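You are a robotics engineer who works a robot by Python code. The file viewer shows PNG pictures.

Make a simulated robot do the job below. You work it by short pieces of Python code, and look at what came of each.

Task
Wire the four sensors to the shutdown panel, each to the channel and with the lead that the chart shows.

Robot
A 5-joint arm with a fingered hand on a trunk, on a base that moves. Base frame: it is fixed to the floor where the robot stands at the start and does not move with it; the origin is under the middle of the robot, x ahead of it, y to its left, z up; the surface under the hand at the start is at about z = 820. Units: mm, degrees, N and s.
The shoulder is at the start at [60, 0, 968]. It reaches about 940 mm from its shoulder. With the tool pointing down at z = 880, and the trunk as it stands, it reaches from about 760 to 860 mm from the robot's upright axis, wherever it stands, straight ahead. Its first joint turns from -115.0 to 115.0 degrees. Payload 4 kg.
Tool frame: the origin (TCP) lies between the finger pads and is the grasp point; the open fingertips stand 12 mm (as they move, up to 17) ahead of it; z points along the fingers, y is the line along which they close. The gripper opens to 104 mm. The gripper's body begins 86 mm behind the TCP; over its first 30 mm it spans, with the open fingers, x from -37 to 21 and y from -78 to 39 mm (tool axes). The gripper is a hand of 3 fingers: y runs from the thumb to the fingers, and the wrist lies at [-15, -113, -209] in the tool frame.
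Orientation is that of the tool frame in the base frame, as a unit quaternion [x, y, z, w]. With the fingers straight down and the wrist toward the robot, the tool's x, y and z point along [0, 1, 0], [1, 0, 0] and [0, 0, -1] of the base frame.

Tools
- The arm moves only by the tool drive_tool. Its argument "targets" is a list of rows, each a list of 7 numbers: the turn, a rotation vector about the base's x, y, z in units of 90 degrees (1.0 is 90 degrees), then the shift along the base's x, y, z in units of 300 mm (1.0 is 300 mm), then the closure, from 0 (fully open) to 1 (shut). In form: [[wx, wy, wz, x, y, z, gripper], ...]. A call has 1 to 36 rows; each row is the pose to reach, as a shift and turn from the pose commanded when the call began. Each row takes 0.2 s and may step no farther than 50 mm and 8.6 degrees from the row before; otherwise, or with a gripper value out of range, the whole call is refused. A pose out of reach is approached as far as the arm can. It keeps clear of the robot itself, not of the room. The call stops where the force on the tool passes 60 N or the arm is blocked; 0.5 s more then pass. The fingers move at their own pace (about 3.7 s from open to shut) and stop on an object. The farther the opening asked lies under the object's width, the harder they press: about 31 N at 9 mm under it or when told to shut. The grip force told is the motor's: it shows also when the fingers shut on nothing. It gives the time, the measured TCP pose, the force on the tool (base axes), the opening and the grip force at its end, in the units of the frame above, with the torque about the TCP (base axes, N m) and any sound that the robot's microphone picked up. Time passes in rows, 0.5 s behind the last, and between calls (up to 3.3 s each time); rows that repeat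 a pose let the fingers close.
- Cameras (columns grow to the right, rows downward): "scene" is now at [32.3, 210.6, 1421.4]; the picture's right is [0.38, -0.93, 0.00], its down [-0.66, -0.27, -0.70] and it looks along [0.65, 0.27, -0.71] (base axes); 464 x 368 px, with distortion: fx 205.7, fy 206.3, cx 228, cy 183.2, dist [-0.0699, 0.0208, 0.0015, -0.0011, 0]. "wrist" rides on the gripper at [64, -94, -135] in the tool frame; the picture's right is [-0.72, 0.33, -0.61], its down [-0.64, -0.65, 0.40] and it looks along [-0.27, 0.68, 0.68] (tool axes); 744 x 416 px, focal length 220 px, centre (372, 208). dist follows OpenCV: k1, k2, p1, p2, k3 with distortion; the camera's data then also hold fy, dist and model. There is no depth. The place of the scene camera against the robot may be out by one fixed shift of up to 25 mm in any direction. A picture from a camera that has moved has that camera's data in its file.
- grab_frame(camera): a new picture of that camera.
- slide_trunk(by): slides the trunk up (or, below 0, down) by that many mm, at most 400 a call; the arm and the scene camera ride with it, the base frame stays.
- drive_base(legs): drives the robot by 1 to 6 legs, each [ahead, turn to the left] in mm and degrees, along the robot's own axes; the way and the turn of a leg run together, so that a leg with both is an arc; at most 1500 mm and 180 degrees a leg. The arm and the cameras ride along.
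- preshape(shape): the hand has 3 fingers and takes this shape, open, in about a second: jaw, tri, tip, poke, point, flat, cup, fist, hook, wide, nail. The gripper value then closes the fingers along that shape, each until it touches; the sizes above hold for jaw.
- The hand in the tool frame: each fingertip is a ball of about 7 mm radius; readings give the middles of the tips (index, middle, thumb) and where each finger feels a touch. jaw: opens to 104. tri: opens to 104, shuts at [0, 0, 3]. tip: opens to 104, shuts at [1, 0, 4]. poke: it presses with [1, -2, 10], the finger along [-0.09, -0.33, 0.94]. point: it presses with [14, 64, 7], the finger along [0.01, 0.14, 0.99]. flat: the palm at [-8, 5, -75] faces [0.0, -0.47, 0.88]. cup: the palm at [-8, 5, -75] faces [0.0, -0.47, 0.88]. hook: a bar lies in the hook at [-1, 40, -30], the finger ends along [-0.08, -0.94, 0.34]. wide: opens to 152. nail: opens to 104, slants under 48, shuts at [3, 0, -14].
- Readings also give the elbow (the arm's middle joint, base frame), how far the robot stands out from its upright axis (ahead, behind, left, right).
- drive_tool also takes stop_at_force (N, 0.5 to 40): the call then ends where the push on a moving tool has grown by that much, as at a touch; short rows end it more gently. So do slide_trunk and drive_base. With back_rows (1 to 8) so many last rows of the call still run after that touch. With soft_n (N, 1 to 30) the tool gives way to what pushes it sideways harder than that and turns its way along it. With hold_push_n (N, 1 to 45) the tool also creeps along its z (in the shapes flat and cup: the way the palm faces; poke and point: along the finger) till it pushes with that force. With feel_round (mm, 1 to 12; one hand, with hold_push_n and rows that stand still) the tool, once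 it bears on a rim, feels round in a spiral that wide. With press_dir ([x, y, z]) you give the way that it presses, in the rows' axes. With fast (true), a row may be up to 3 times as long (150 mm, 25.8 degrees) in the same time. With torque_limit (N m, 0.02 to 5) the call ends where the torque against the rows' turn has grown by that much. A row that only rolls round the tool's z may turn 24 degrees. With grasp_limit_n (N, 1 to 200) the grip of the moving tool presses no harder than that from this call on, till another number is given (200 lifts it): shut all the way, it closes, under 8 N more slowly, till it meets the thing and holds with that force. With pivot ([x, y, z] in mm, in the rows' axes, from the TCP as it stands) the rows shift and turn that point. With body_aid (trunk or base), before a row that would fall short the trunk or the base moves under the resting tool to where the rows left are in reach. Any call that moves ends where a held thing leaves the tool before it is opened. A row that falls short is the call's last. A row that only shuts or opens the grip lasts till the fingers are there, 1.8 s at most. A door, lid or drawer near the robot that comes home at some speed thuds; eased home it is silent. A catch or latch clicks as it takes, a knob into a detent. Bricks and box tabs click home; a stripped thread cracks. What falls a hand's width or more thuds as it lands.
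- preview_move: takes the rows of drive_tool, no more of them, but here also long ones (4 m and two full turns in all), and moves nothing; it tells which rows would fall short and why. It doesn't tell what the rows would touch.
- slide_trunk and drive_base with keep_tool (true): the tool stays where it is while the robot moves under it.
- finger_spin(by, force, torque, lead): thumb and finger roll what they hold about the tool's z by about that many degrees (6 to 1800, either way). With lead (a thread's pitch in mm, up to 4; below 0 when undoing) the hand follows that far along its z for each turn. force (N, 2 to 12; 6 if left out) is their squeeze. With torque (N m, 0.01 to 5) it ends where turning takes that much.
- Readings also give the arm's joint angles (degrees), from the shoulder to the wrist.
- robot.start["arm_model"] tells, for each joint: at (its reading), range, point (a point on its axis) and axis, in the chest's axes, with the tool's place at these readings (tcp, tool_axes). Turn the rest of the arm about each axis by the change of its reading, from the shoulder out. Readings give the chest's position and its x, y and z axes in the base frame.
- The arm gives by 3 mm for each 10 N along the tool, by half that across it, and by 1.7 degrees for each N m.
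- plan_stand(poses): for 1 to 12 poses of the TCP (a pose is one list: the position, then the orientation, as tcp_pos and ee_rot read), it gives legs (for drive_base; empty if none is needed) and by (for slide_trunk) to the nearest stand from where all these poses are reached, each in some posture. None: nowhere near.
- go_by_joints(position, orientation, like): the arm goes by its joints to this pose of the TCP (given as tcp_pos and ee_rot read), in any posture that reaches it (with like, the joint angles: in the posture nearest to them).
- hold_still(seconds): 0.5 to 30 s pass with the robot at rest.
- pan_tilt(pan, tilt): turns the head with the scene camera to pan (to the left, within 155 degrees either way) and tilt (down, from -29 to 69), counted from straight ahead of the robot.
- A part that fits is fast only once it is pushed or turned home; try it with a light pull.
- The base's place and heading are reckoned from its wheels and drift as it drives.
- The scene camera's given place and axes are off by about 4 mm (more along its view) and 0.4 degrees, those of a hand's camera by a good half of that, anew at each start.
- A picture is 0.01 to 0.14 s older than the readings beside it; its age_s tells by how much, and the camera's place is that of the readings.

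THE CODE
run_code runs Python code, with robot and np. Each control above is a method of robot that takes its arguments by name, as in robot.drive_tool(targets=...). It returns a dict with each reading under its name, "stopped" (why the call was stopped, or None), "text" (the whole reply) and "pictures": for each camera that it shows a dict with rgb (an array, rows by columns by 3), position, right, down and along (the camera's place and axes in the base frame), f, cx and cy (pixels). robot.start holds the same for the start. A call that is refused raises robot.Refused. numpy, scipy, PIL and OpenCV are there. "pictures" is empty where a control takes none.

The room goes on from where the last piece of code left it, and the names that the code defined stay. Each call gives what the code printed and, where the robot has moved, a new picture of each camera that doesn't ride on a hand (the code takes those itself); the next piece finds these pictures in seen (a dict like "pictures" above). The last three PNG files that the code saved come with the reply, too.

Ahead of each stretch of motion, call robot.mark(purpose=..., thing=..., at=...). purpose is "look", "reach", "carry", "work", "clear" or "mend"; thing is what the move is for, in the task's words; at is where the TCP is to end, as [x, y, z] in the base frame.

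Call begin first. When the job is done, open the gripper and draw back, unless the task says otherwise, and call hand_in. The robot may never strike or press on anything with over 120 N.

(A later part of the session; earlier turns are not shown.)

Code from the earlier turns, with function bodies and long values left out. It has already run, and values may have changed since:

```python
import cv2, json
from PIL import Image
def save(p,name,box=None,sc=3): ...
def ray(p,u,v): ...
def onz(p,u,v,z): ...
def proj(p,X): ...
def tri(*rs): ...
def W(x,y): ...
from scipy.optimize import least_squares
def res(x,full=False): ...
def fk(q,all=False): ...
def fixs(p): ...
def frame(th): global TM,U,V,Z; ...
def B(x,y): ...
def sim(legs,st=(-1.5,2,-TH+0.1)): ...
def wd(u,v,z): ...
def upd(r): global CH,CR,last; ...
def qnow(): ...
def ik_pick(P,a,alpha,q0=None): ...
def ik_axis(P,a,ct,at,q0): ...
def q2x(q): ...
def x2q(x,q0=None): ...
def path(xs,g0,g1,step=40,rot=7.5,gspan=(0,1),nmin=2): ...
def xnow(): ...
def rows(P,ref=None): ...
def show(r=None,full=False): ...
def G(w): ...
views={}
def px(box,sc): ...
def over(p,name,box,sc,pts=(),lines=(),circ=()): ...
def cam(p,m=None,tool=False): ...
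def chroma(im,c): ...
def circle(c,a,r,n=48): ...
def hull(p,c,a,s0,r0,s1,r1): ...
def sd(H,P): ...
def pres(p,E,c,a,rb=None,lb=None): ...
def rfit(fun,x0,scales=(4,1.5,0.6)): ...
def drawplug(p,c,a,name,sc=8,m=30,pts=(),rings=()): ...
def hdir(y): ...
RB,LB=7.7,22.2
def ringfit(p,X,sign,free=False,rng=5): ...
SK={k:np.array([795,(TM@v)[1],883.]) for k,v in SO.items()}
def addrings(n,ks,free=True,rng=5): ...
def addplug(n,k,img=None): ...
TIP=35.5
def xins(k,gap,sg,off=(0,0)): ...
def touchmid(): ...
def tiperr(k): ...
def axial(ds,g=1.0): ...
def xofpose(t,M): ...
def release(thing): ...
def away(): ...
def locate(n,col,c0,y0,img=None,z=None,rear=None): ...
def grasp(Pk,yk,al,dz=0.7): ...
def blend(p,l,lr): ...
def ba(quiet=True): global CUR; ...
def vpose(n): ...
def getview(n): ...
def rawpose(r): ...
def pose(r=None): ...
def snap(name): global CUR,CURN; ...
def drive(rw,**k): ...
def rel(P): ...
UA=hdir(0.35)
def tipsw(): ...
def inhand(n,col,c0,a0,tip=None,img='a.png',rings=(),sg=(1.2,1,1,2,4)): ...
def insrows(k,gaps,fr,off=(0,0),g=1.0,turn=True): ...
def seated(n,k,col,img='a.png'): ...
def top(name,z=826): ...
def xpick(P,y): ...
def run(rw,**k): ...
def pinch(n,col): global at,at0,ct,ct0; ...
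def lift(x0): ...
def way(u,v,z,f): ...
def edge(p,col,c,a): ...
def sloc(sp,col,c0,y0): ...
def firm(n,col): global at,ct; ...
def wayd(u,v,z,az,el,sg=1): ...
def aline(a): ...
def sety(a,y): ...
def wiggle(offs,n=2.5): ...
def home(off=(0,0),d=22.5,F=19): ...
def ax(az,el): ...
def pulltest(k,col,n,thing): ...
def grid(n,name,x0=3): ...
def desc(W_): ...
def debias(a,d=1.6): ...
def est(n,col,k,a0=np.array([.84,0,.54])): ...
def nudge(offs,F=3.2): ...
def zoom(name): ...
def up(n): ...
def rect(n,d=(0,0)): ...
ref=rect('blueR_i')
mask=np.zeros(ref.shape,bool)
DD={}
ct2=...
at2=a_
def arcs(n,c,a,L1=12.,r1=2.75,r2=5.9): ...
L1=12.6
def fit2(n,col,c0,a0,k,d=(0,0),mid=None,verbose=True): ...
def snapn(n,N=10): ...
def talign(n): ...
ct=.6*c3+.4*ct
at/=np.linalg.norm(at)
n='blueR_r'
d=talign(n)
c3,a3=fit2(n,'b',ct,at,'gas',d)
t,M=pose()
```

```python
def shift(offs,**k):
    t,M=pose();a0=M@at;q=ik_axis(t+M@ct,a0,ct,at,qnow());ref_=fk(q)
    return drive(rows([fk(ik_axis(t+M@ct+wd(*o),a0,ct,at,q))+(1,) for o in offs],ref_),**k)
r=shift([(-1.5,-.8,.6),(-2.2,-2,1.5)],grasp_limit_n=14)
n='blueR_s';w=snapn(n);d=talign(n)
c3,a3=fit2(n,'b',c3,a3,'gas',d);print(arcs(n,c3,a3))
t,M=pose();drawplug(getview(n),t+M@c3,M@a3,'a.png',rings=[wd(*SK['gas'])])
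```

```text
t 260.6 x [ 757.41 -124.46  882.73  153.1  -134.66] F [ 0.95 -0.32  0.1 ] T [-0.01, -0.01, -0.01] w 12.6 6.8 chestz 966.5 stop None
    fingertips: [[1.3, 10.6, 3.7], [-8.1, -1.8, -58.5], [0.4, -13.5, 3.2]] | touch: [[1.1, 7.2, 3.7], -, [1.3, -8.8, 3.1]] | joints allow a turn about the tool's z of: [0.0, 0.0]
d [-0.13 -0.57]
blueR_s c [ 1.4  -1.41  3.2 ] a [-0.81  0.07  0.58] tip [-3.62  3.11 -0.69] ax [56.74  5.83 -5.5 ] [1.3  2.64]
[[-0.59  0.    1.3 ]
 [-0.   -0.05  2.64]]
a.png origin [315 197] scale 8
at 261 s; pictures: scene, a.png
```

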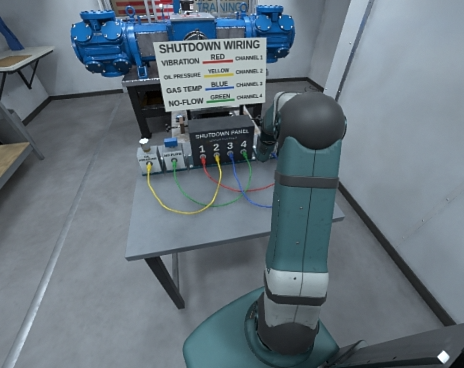

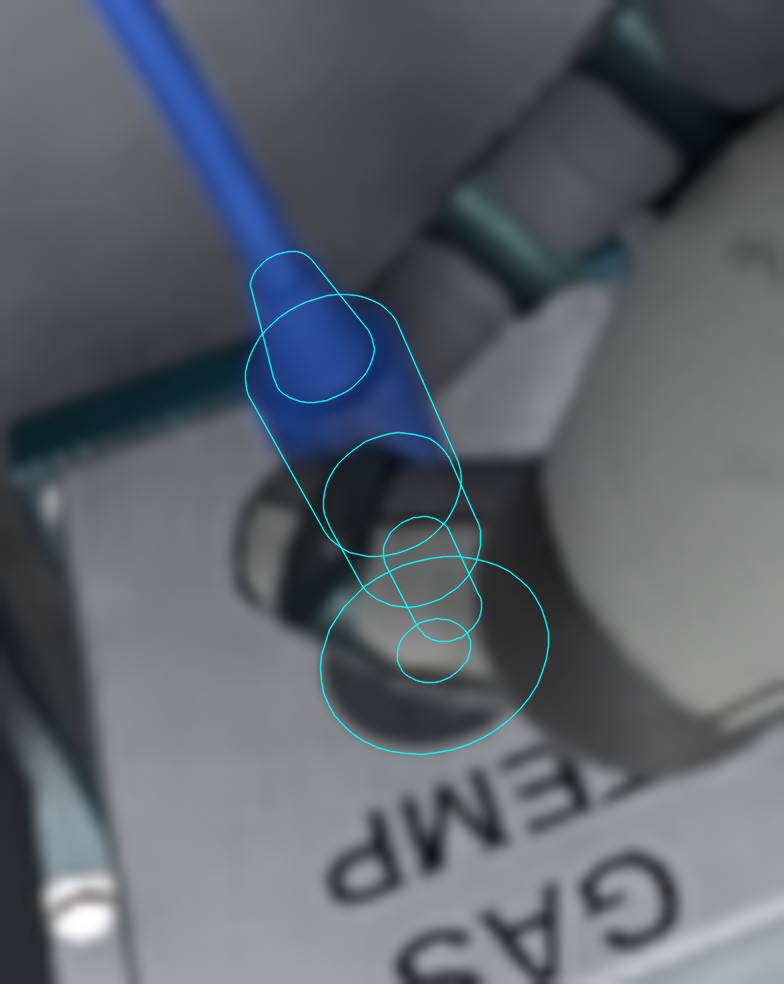

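```python
def unb(c,a): 
    b=a+[-.008,-.018,-.011];return c+[-.2,-.1,.3],b/np.linalg.norm(b)
ct,at=unb(c3,a3);print(tiperr('gas')-np.r_[0,d])
r=drive(insrows('gas',[3.6,3.5,3.3],[.45,.85,1.0],off=(d[0],d[1])))
n='blueR_t';w=snapn(n);d=talign(n);print(tiperr('gas')-np.r_[0,d])
c3,a3=fit2(n,'b',ct,at,'gas',d)
t,M=pose();drawplug(getview(n),t+M@c3,M@a3,'a.png',rings=[wd(*SK['gas'])+d[0]*V+d[1]*Z])
```

```text
[-3.21  2.97  0.1 ]
t 261.7 x [ 756.91 -125.01  881.47  149.54 -128.14] F [ 0.39 -0.83  0.2 ] T [0.01, 0.0, -0.01] w 12.5 6.3 chestz 966.5 stop None
    fingertips: [[1.3, 10.6, 3.7], [-8.1, -1.8, -58.5], [0.4, -13.5, 3.2]] | touch: [[-0.1, 7.5, 3.9], -, [0.7, -7.6, 2.9]] | joints allow a turn about the tool's z of: [0.0, 0.0]
d [-0.32 -0.01]
[-3.54 -0.86  0.92]
blueR_t c [ 0.85 -1.45  3.48] a [-0.83  0.07  0.56] tip [-3.28  0.25  0.74] ax [57.27  1.75 -0.29] [1.63 3.68]
a.png origin [315 198] scale 8
at 262 s; pictures: scene, a.png
```

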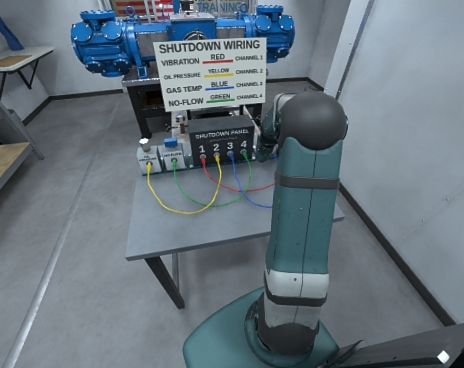

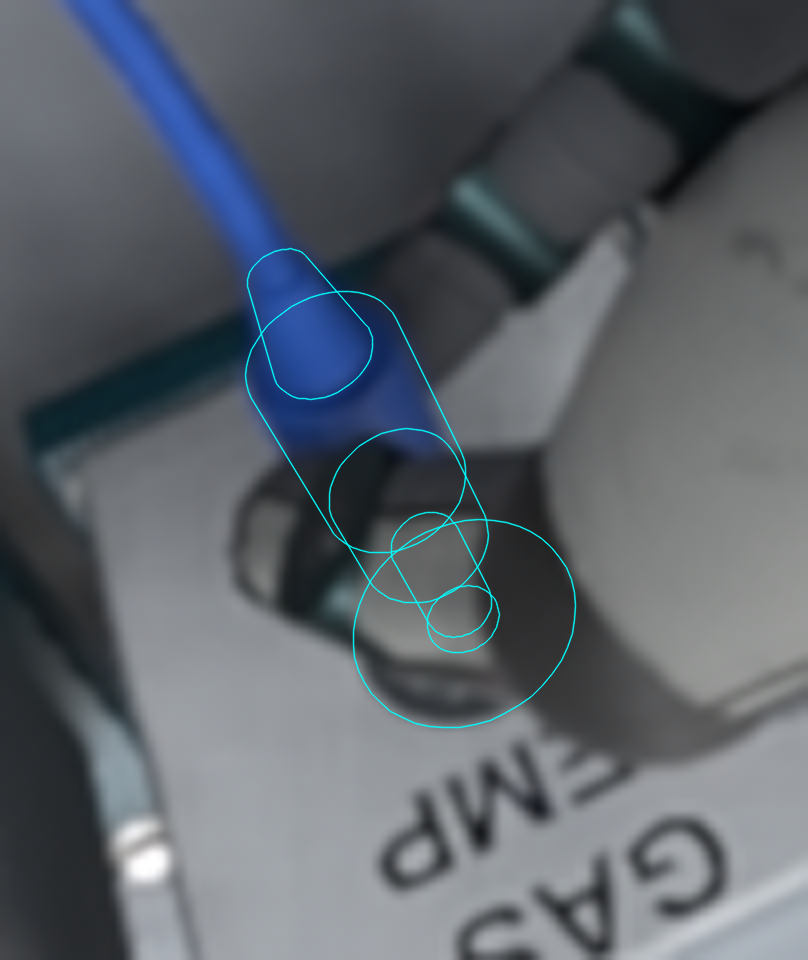

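```python
ct,at=unb(c3,a3);print(tiperr('gas')-np.r_[0,d])
r=nudge([(1,0,-.7),(2.2,0,-1.1),(3.4,0,-1.1),(4.6,0,-1.1),(6,0,-1.1),(7.5,0,-1.1),(9,0,-1.1)],F=2.5)
n='blueR_u';w=snapn(n);d=talign(n);print(tiperr('gas'))
c3,a3=fit2(n,'b',ct,at,'gas',d)
t,M=pose();drawplug(getview(n),t+M@c3,M@a3,'a.png',rings=[wd(*SK['gas'])+d[0]*V+d[1]*Z])
```

```text
[-2.95  0.04  1.55]
t 263.2 x [ 759.84 -124.8   879.62  149.64 -128.2 ] F [-1.13  0.17  0.8 ] T [0.0, -0.01, 0.0] w 12.2 10.2 chestz 966.5 stop stopped in row 5: the force on the tool changed by as much as was asked; the commanded pose now lies on the row's line, as far along as the tool got
    fingertips: [[1.3, 10.6, 3.7], [-8.1, -1.8, -58.5], [1.5, -13.5, 3.4]] | touch: [[0.9, 6.6, 3.5], -, [1.2, -7.4, 3.4]] | joints allow a turn about the tool's z of: [0.0, 0.0] | stopped in row 5: the force on the tool changed by as much as was asked; the commanded pose now lies on the row's line, as far along as the tool got
d [-0.26 -0.52]
[-0.03 -0.01 -0.38]
blueR_u c [ 1.06 -1.07  3.47] a [-0.82  0.05  0.56] tip [-0.5   0.04 -0.61] ax [57.29  0.89  0.27] [2.08 4.18]
a.png origin [315 197] scale 8
at 263 s; pictures: scene, a.png
```

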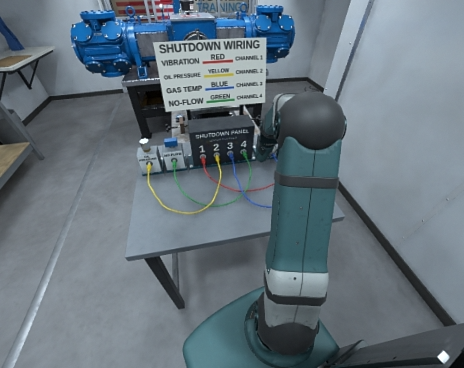

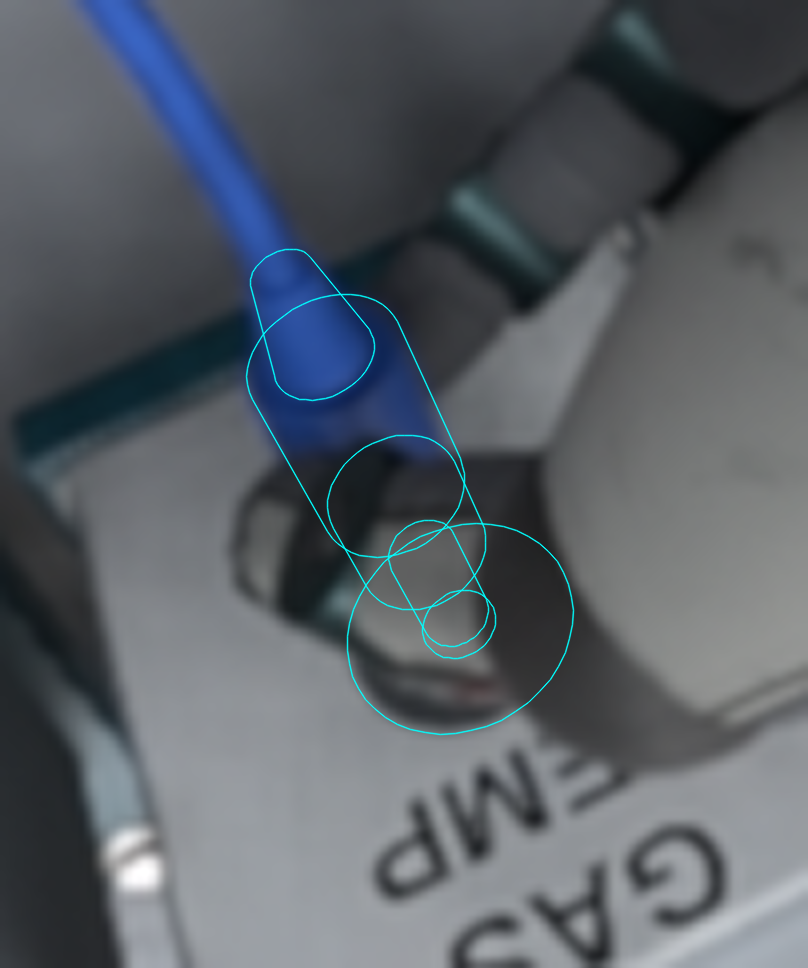

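```python
ct,at=unb(c3,a3)
r=wiggle([(0,.1,.4),(0,.2,.8),(0,.3,1.2),(0,.3,1.5),(0,.3,1.5),(0,.3,1.5)],n=2.2)
n='blueR_v';w=snapn(n);d=talign(n);print(tiperr('gas'))
c3,a3=fit2(n,'b',ct,at,'gas',d)
t,M=pose();drawplug(getview(n),t+M@c3,M@a3,'a.png',rings=[wd(*SK['gas'])+d[0]*V+d[1]*Z])
```

```text
t 264.9 x [ 759.63 -124.05  880.42  149.65 -128.15] F [-2.14  0.85 -0.2 ] T [-0.02, 0.03, -0.02] w 8.6 7.9 chestz 966.5 stop None
    mean force: [-1.56, -0.2, -0.25] | fingertips: [[1.3, 10.6, 3.7], [-8.1, -1.8, -58.5], [0.2, -14.4, 3.3]] | touch: [[0.0, 6.9, 4.1], -, [0.8, -7.9, 2.7]] | joints allow a turn about the tool's z of: [0.0, 0.0]
d [ 0.17 -0.59]
[-0.38  0.32  0.47]
blueR_v c [ 1.64 -1.72  2.79] a [-0.81  0.09  0.58] tip [-1.63  0.46 -0.64] ax [57.24  1.42 -2.17] [1.83 3.56]
a.png origin [314 198] scale 8
at 265 s; pictures: scene, a.png
```

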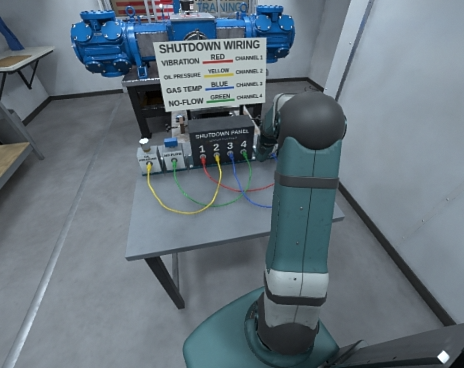

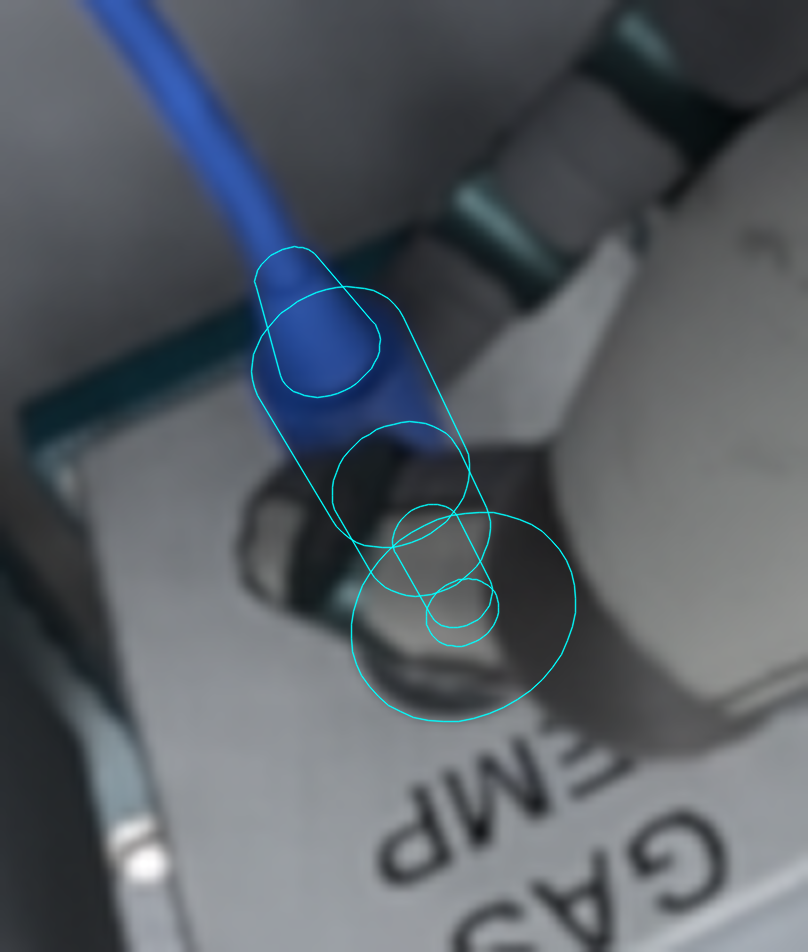

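```python
ims=[]
for n,k in (('yelR_or','2'),('g2_or','4'),('redR_r','vib'),('greenR_l','nof'),('blueR_v','vib'),('blueR_i','vib')):
    p=getview(n);s=wd(*SK[k]);c_,x_,q_=ringfit(p,s,1 if k in '1234' else -1,False,4)
    d=least_squares(lambda d:proj(p,s+d[0]*V+d[1]*Z)[0]-c_,[0,0]).x;s=s+d[0]*V+d[1]*Z
    c=s-(TIP-13.4)*UA;t,M=vpose(n)
    o=arcs(n,M.T@(c-t),M.T@UA,L1) if n[0]!='b' else 0*np.ones((2,3))
    print(n,x_,q_,d,o.ravel())
    drawplug(p,c,UA,'c.png',sc=7,m=8,rings=[s]);im=np.zeros((560,480,3),np.uint8);a=np.array(Image.open('c.png'))[:560,:480];im[:a.shape[0],:a.shape[1]]=a;ims.append(im)
Image.fromarray(np.vstack([np.hstack(ims[:3]),np.hstack(ims[3:])])).save('c.png')
```

```text
yelR_or [-5.2   2.58  0.27] 0.1571533641669793 [-4.73 -1.57] [ 5.1  -1.14  4.86 -2.57 -1.42  0.59]
c.png origin [325 225] scale 7
g2_or [ 0.75 -1.49  0.  ] 0.3501850969689998 [ 1.15 -1.09] [-0.4  -0.8   1.13 -0.34 -0.7   2.38]
c.png origin [339 219] scale 7
redR_r [-3.94 -4.99 -0.14] 0.3385417668764817 [-0.31 -9.98] [2.26 2.63 0.78 3.13 2.72 2.74]
c.png origin [327 216] scale 7
greenR_l [-0.03  0.05  0.08] 1.8630962993172495 [-0.13  0.04] [-4.  0.  0. -4.  0.  0.]
c.png origin [559  24] scale 7
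blueR_v [ 0.08 -1.12  0.1 ] 1.3264274512780867 [ 0.04 -0.96] [0. 0. 0. 0. 0. 0.]
c.png origin [216 290] scale 7
blueR_i [ 0.11 -0.32 -0.08] 1.3259310699622924 [ 0.08 -0.25] [0. 0. 0. 0. 0. 0.]
c.png origin [222 296] scale 7
at 265 s; pictures: c.png
```

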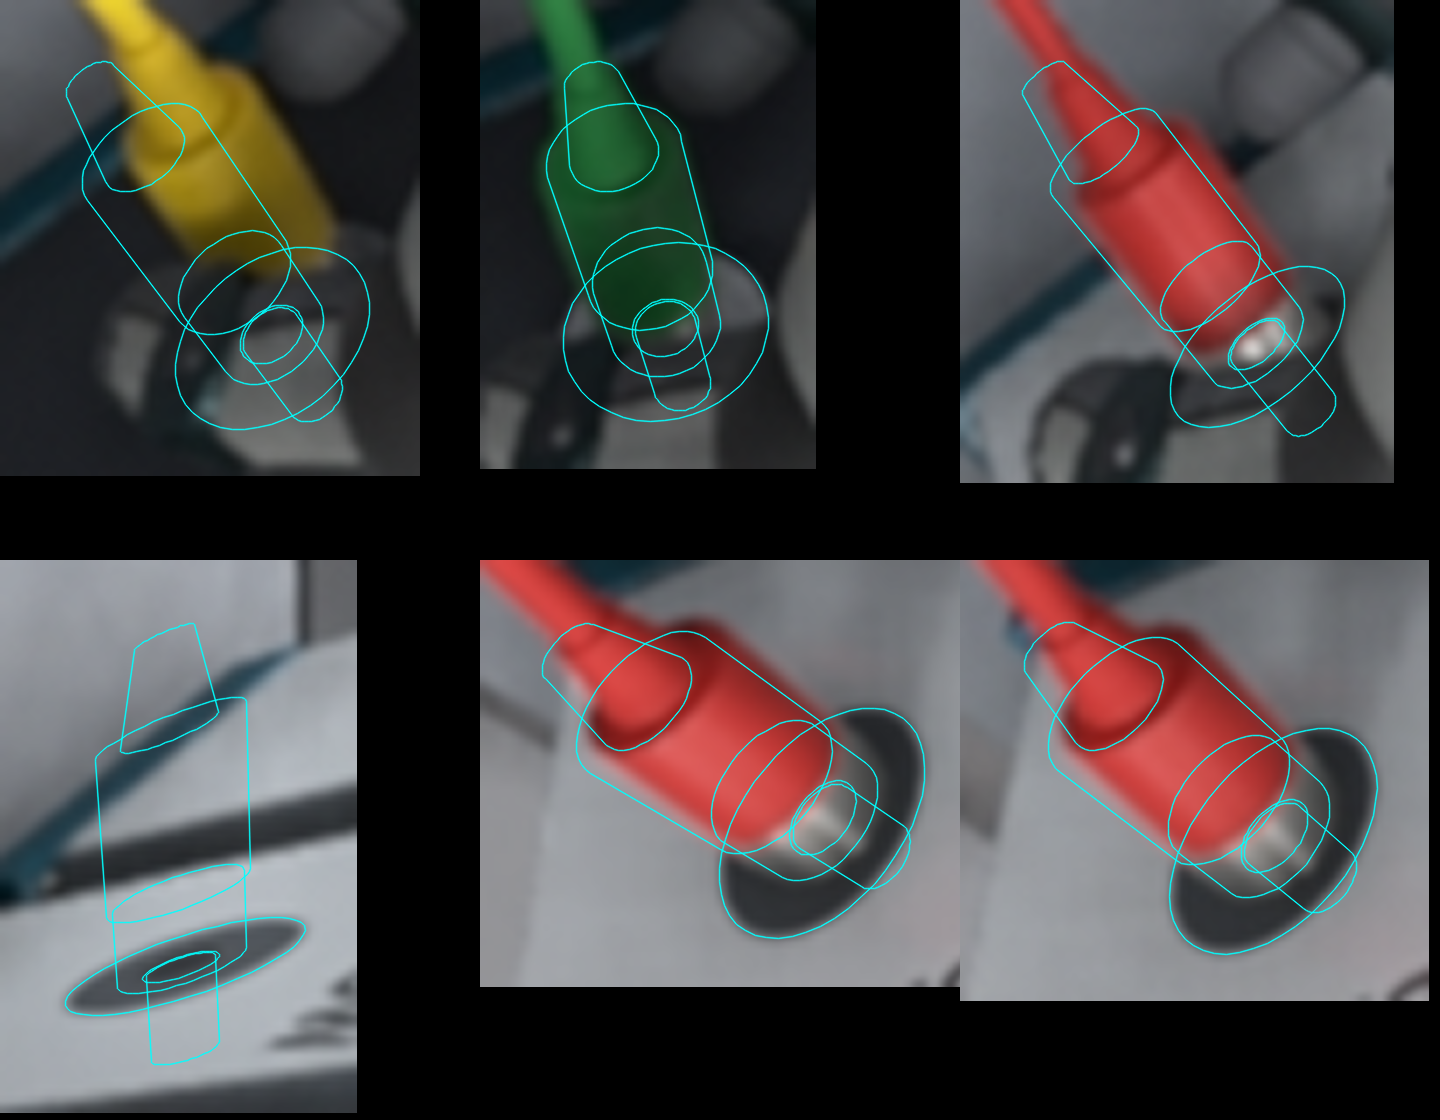

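```python
r=nudge([(-1.8,0,.2),(-1.6,.1,.4),(-.2,.1,.4),(1.2,.1,.4),(2.6,.1,.4),(4,.1,.4),(5.5,.1,.4)],F=3.8)
n='blueR_w';w=snapn(n);d=talign(n);print(tiperr('gas'))
c3,a3=fit2(n,'b',ct,at,'gas',d)
t,M=pose();drawplug(getview(n),t+M@c3,M@a3,'a.png',rings=[wd(*SK['gas'])+d[0]*V+d[1]*Z])
```

```text
t 267.1 x [ 763.88 -125.07  881.28  149.62 -128.22] F [-1.49  0.34  0.1 ] T [0.03, 0.0, 0.04] w 11.7 10.5 chestz 966.5 stop stopped in row 7: the force on the tool changed by as much as was asked; the commanded pose now lies on the row's line, as far along as the tool got
    fingertips: [[1.3, 10.6, 3.7], [-8.1, -1.8, -58.5], [0.8, -14.1, 2.2]] | touch: [[1.3, 6.1, 4.6], -, [0.6, -8.3, 3.0]] | joints allow a turn about the tool's z of: [0.0, 0.0] | stopped in row 7: the force on the tool changed by as much as was asked; the commanded pose now lies on the row's line, as far along as the tool got
d [-1.1  -0.38]
[ 3.86 -0.6   1.37]
blueR_w c [ 2.43 -2.19  2.73] a [-0.82  0.08  0.57] tip [1.93 0.32 0.72] ax [57.26  1.76 -1.14] [2.19 3.  ]
a.png origin [313 197] scale 8
at 267 s; pictures: scene, a.png
```

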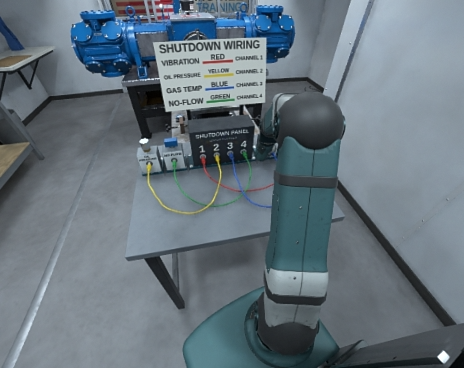

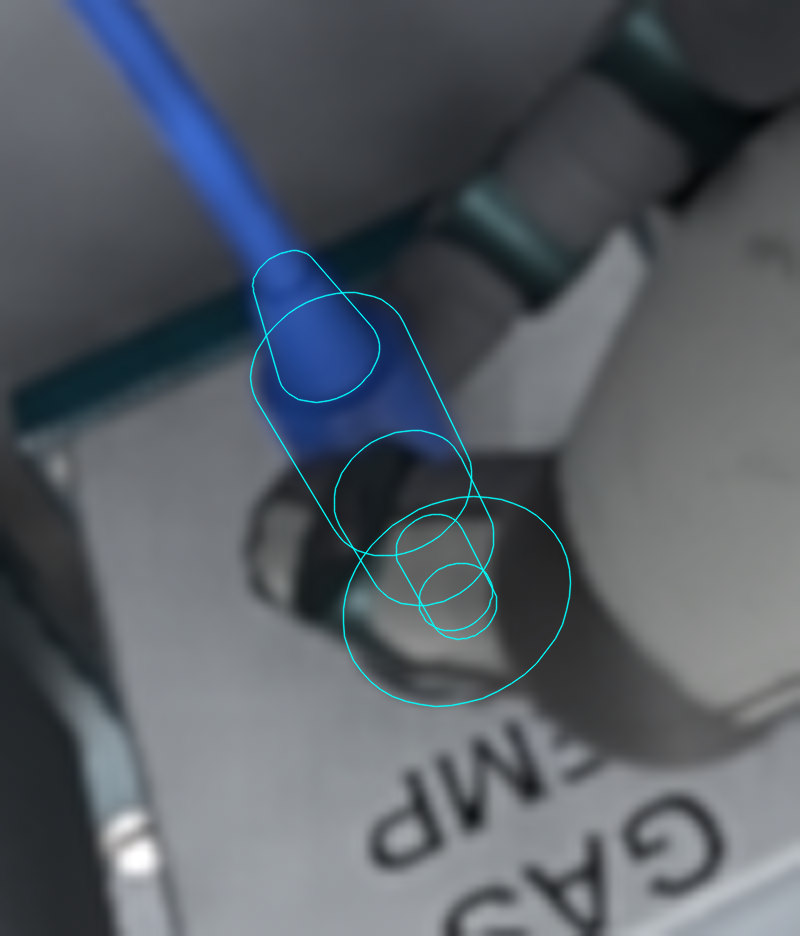

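```python
r=home((0,0),d=21,F=18);print(tiperr('gas'))
n='blueR_x';w=snapn(n);save(w,'b.png',None,2)
c3,a3=fit2(n,'b',c3,a3,'gas');seated(n,'gas','b')
```

```text
t 270.2 x [ 774.04 -123.29  882.63  150.17 -127.44] F [-7.36  0.44  1.1 ] T [-0.03, 0.05, 0.01] w 8.8 31.5 chestz 966.5 stop stopped in row 13: the force on the tool changed by as much as was asked; the commanded pose now lies on the row's line, as far along as the tool got
    fingertips: [[2.2, 9.3, 3.4], [-8.1, -1.8, -58.5], [1.3, -12.2, 1.2]] | touch: [[1.4, 7.6, 4.0], -, [1.7, -8.1, 1.4]] | joints allow a turn about the tool's z of: [0.0, 0.0] | heard: snap | stopped in row 13: the force on the tool changed by as much as was asked; the commanded pose now lies on the row's line, as far along as the tool got
[14.04  0.95  2.45]
blueR_x c [ 3.4  -1.87  1.93] a [-0.82  0.06  0.58] tip [10.88  0.44  1.54] ax [57.29  0.34 -1.03] [2.05 3.01]
seated gas depth,side [9.69 0.19] 77
a.png origin [313 195] scale 6
at 270 s; pictures: scene, b.png, a.png
```

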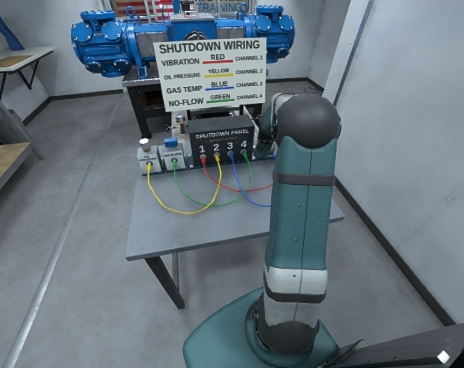

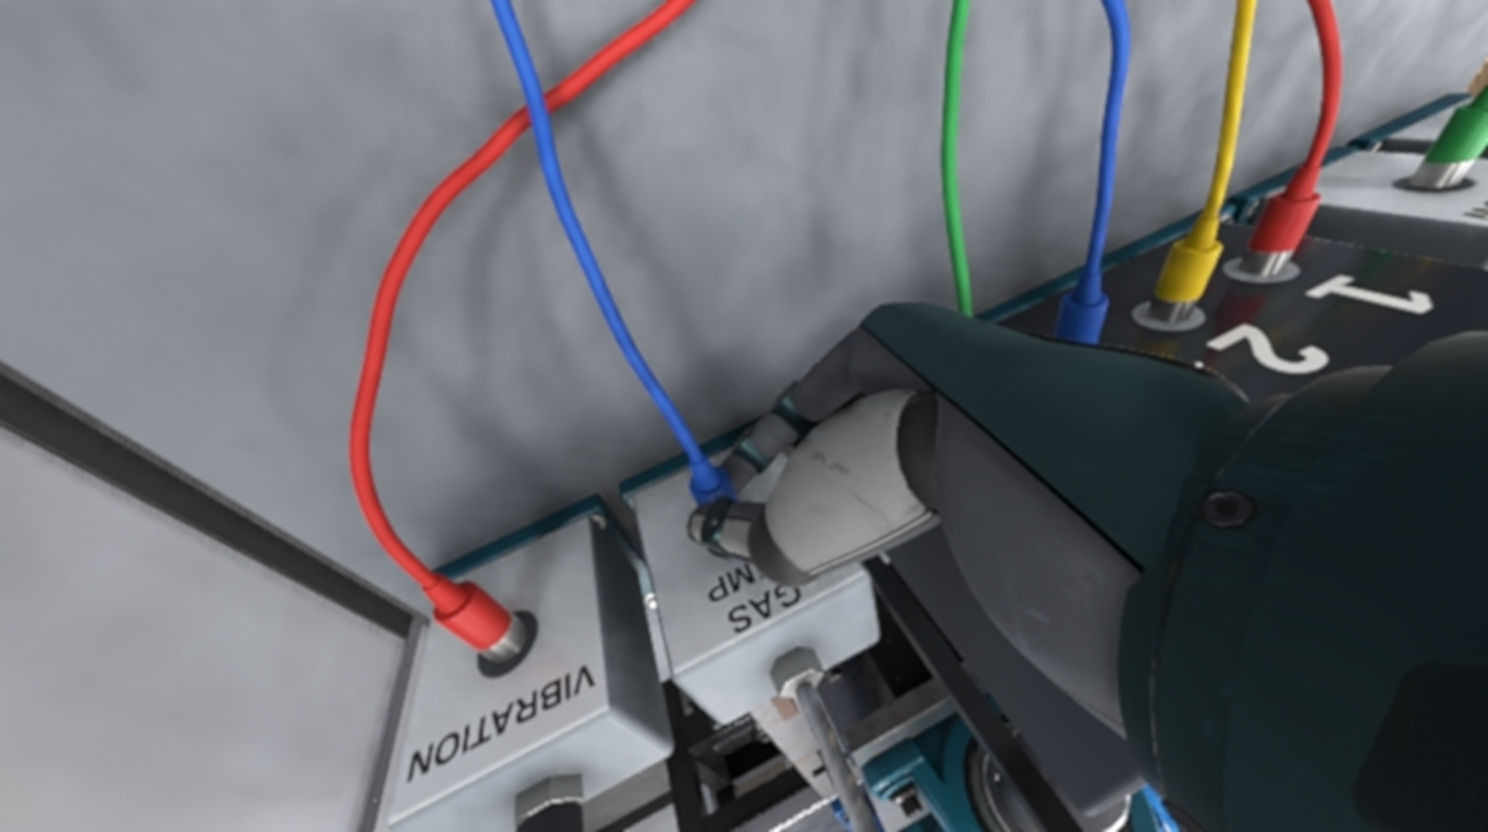

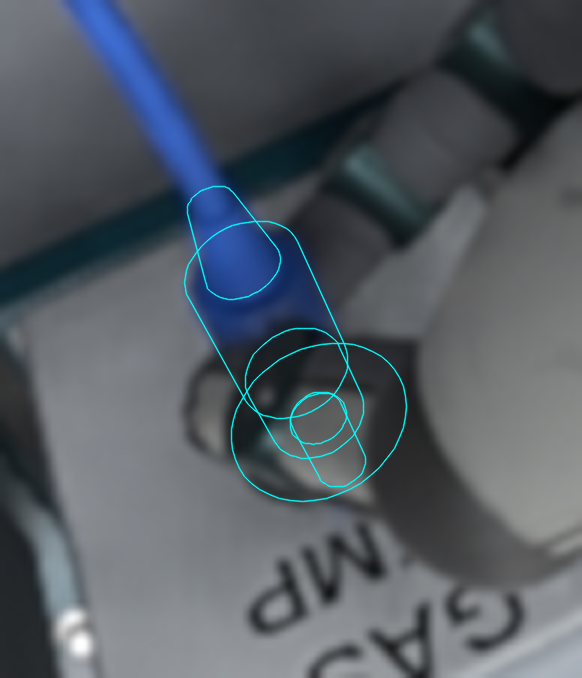

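```python
GO=G(35)
pulltest('gas','b','blueR_y','blue plug at the gas temp sensor')
```

```text
t 271.3 x [ 771.62 -122.96  881.78  149.49 -127.56] F [ 5.88 -1.31 -1.4 ] T [-0.02, 0.03, -0.03] w 8.2 30.7 chestz 969.0 stop None
    fingertips: [[1.5, 10.4, 4.1], [-8.1, -1.8, -58.5], [-0.2, -11.6, 2.0]] | touch: [[1.1, 6.9, 3.0], -, [0.9, -7.5, 2.4]] | joints allow a turn about the tool's z of: [0.0, 0.0]
seated gas depth,side [12.67  1.11] 81
a.png origin [314 198] scale 6
pull 5.8682818434357324
t 273.6 x [ 771.4  -123.02  882.08  149.64 -127.55] F [ 0.14  0.81 -0.5 ] T [0.0, -0.02, -0.02] w 36.5 0.0 chestz 967.5 stop None
    mean force: [0.75, 0.15, -0.09] | fingertips: [[0.3, 24.3, 3.8], [-9.5, -4.2, -47.9], [-0.4, -26.1, 3.5]] | joints allow a turn about the tool's z of: [0.0, 0.0]
seated gas depth,side [12.65  0.64] 155
a.png origin [314 198] scale 6
at 274 s; pictures: scene, a.png, b.png
```

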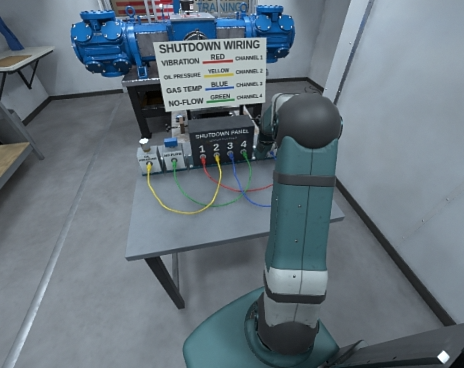

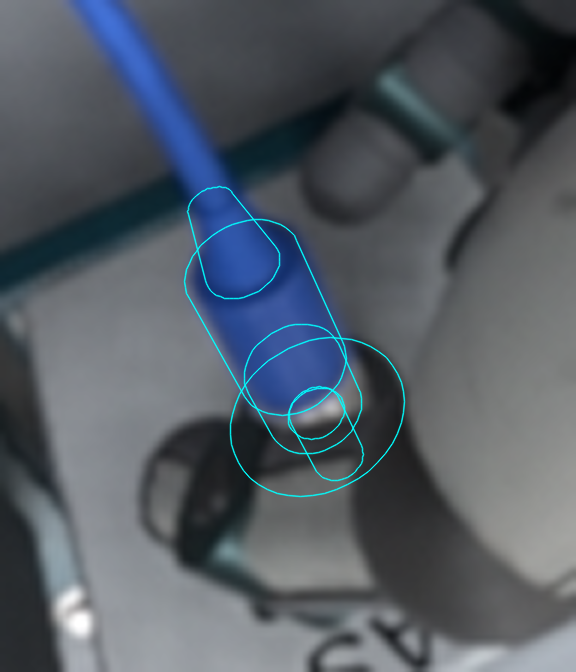

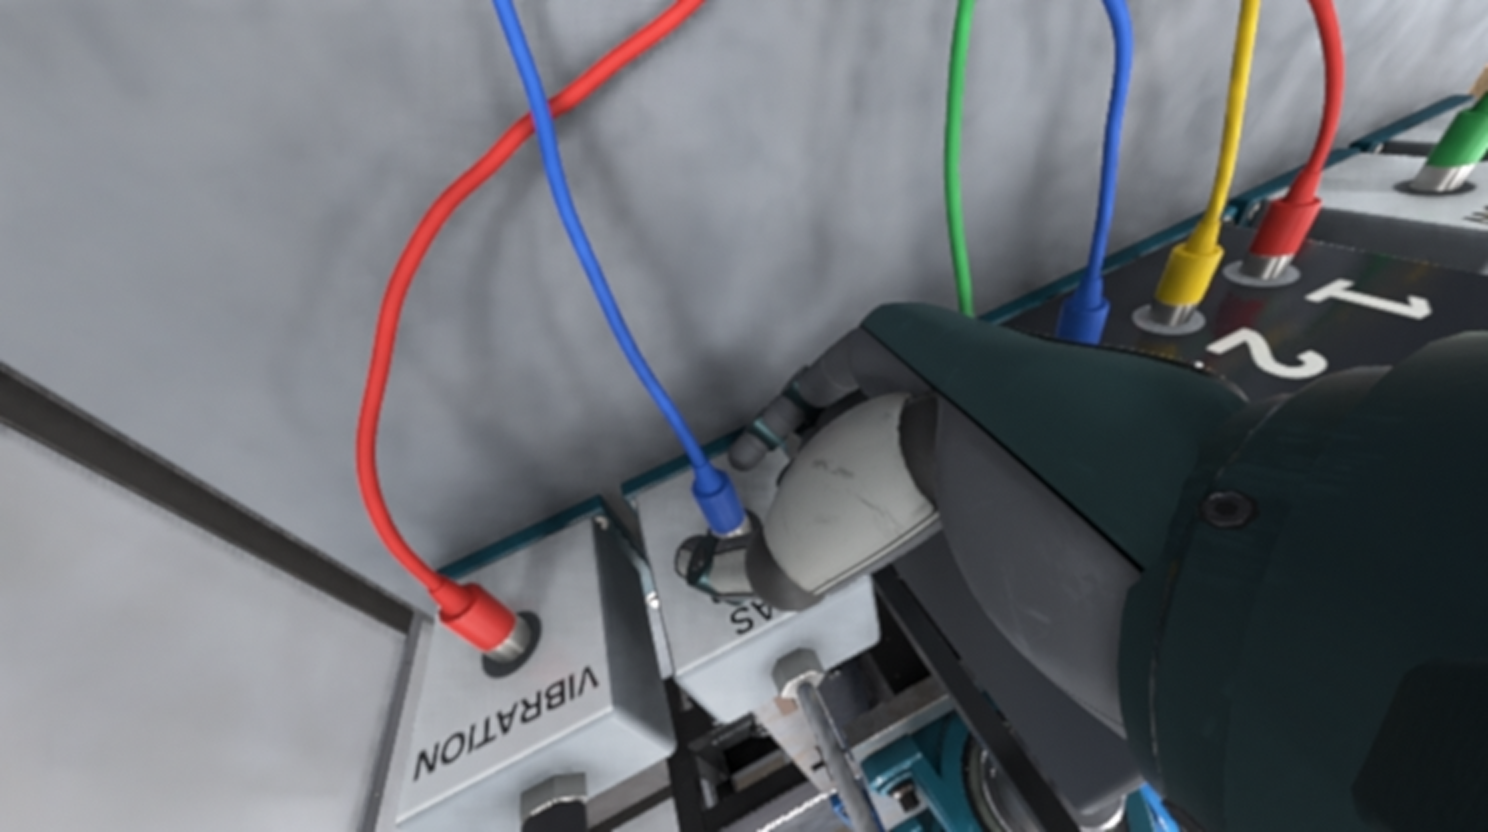

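```python
from matplotlib.path import Path as _P
```

```text
Traceback (most recent call last):
  File "code136", line 1, in <module>
    from matplotlib.path import Path as _P
ModuleNotFoundError: No module named 'matplotlib'
at 274 s; pictures: none, as the robot has not moved
```

```python
pc=cam(views['blueR_yr'],tool=True)
poly=np.array([[330,270],[355,215],[435,145],[560,165],[744,160],[744,416],[555,416],[550,365],[465,280],[400,312],[335,305]],np.float32)
for pos in ([600,-200,1010],[620,-150,1020]):
  for roll in (-128,-105,-85,-65,-45):
    t,M=fk(x2q(np.r_[pos,148,roll]));vis=[]
    for k in SK:
        X=M.T@(wd(*SK[k])-15*UA-t);q=proj(pc,X)[0]
        if (X-pc['position'])@pc['along']>0 and 10<q[0]<734 and 10<q[1]<406 and cv2.pointPolygonTest(poly,(float(q[0]),float(q[1])),True)<-8: vis.append(k)
    print(pos,roll,vis)
```

```text
[600, -200, 1010] -128 ['oil', 'nof', '1', '2']
[600, -200, 1010] -105 ['1', '2', '3', '4']
[600, -200, 1010] -85 ['3', '4', 'gas']
[600, -200, 1010] -65 ['4', 'gas']
[600, -200, 1010] -45 ['4', 'gas', 'vib']
[620, -150, 1020] -128 ['oil', 'nof', '1']
[620, -150, 1020] -105 ['nof', '1', '2', '3']
[620, -150, 1020] -85 ['2', '3', '4']
[620, -150, 1020] -65 ['3', '4', 'gas']
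[620, -150, 1020] -45 ['3', '4', 'gas']
at 274 s; pictures: none, as the robot has not moved
```

```python
A=away();xe=np.array([600,-205,1010,148,-110.])
W_=A+[np.array([670,-105,985,149,-122.]),xe]
P=path(W_,GO,0.0,step=24,rot=6,gspan=(.3,.8))
print([ (TM@p[0]).round() for p in P])
robot.mark(purpose='clear',thing='wired sensors and shutdown panel',at=list(fk(x2q(xe))[0]))
r=run(rel(P))
w=snapn('fin');save(w,'b.png',None,2);sp=top('c.png')
p=getview('fin')
for k,c in (('1','r'),('2','y'),('3','b'),('4','g')):
    try: seated('fin',k,c,None)
    except Exception as e: print(k,e)
for n,k,c in (('blueR_yr','vib','r'),('yelL_or','oil','y'),('yelL_or','nof','g')): seated(n,k,c,None)
Image.fromarray(sp['rgb'][20:270,100:370]).resize((1080,1000),Image.LANCZOS).save('a.png')
```

```text
[array([ 763., -112.,  891.]), array([ 748., -101.,  903.]), array([732., -94., 918.]), array([716., -92., 934.]), array([700., -95., 950.]), array([ 685., -103.,  964.]), array([ 670., -115.,  976.]), array([ 656., -130.,  986.]), array([ 642., -146.,  994.]), array([ 628., -163., 1001.]), array([ 615., -180., 1007.]), array([ 605., -195., 1011.]), array([ 600., -202., 1013.])]
t 276.7 x [ 598.41 -205.42 1010.53  147.99 -110.38] F [0.1  0.72 0.7 ] T [0.01, 0.04, -0.01] w 93.1 0.0 chestz 967.5 stop None
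    fingertips: [[-0.4, 57.7, 2.2], [-8.4, -3.0, -48.2], [0.1, -58.7, 1.3]] | joints allow a turn about the tool's z of: [0.0, 0.0]
seated 1 depth,side [11.3   0.48] 82
seated 2 depth,side [11.63  1.03] 74
seated 3 depth,side [11.7  -0.11] 56
seated 4 depth,side [11.84 -0.28] 55
seated vib depth,side [13.27  1.3 ] 123
seated oil depth,side [13.98  0.49] 172
seated nof depth,side [12.47 -0.6 ] 208
at 277 s; pictures: scene, b.png, c.png, a.png
```

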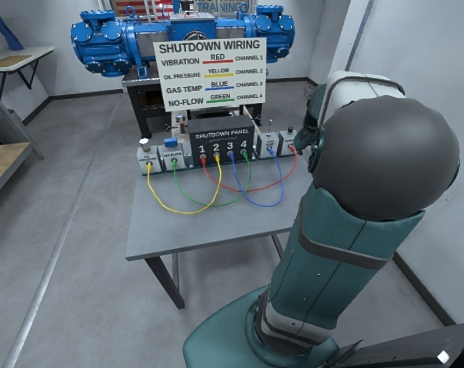

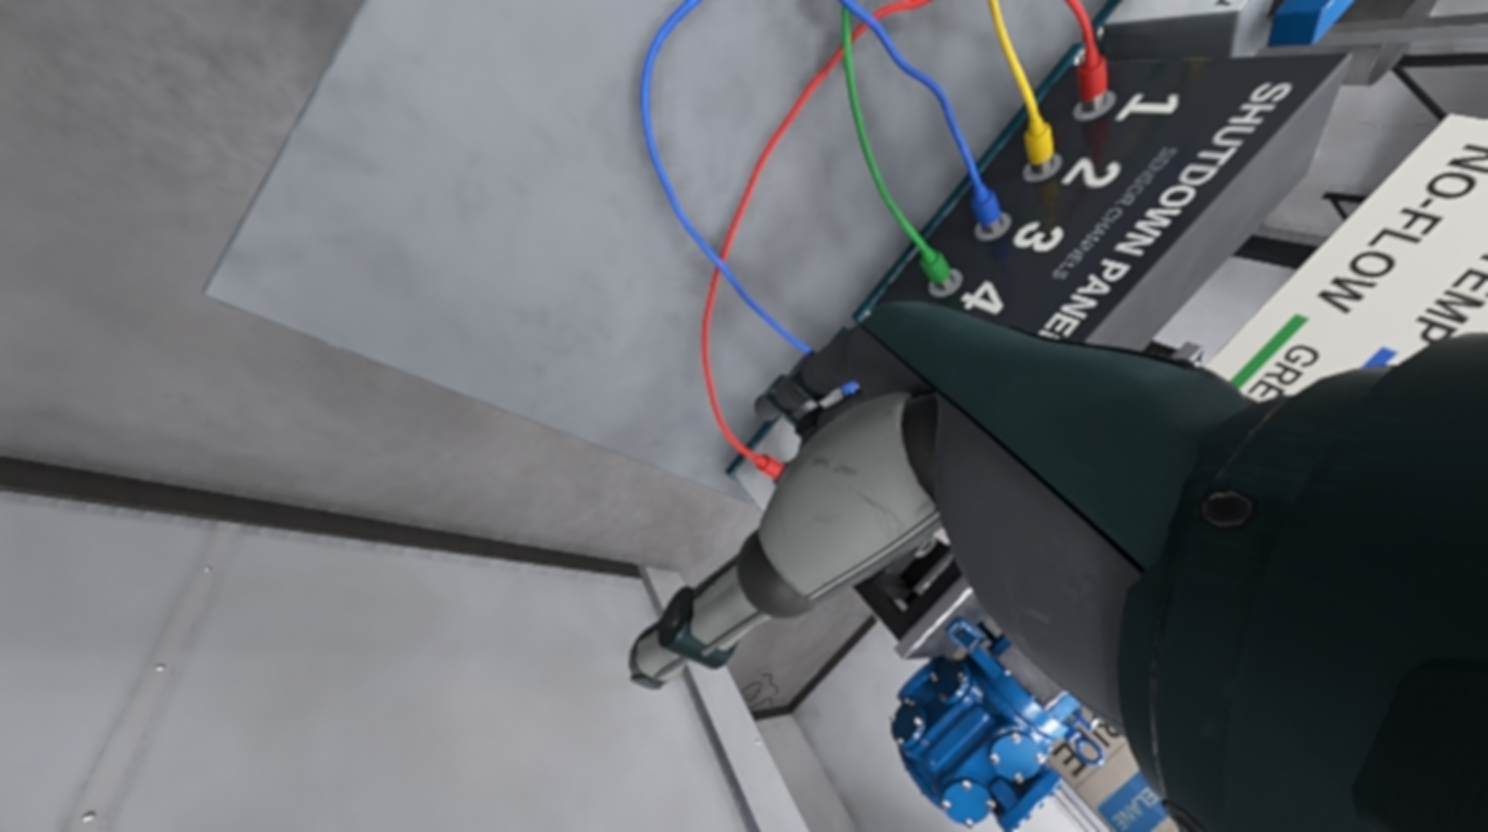

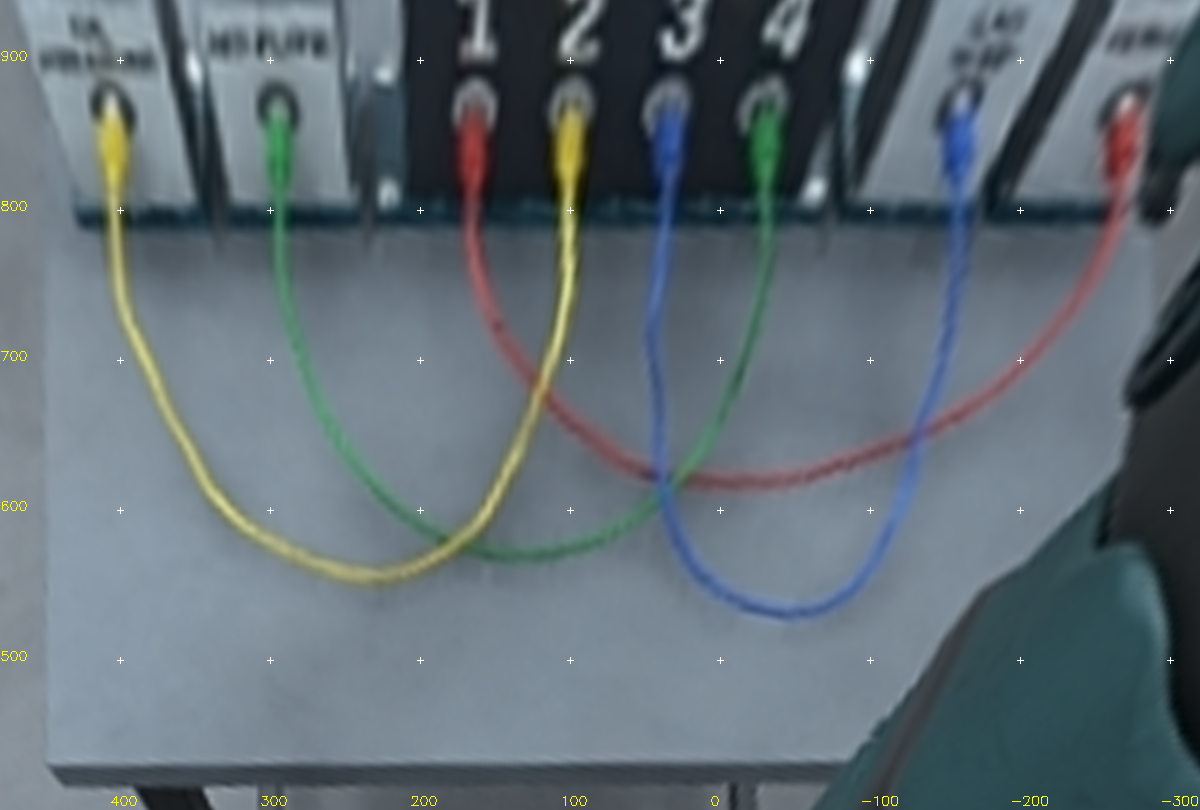

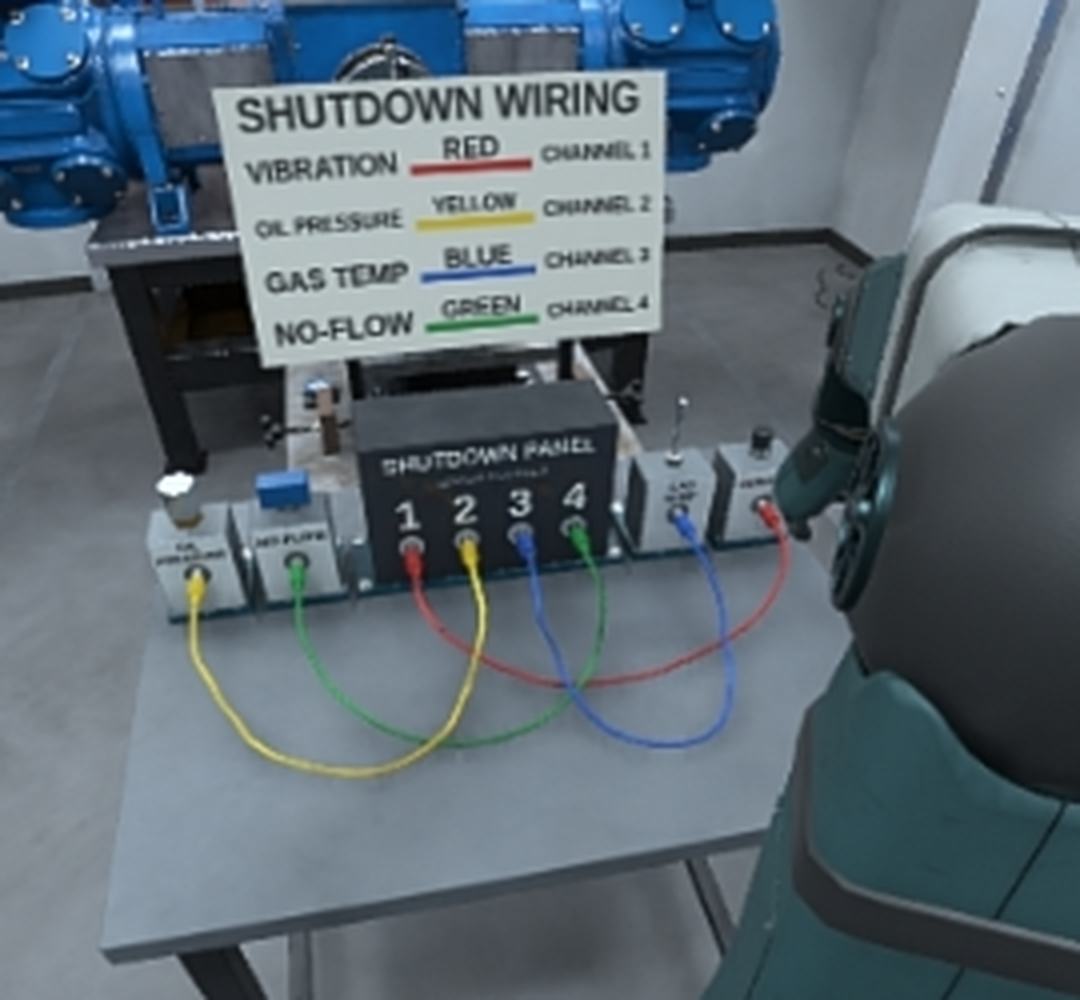

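Request:
hand_in()

```text
Handed in.
```

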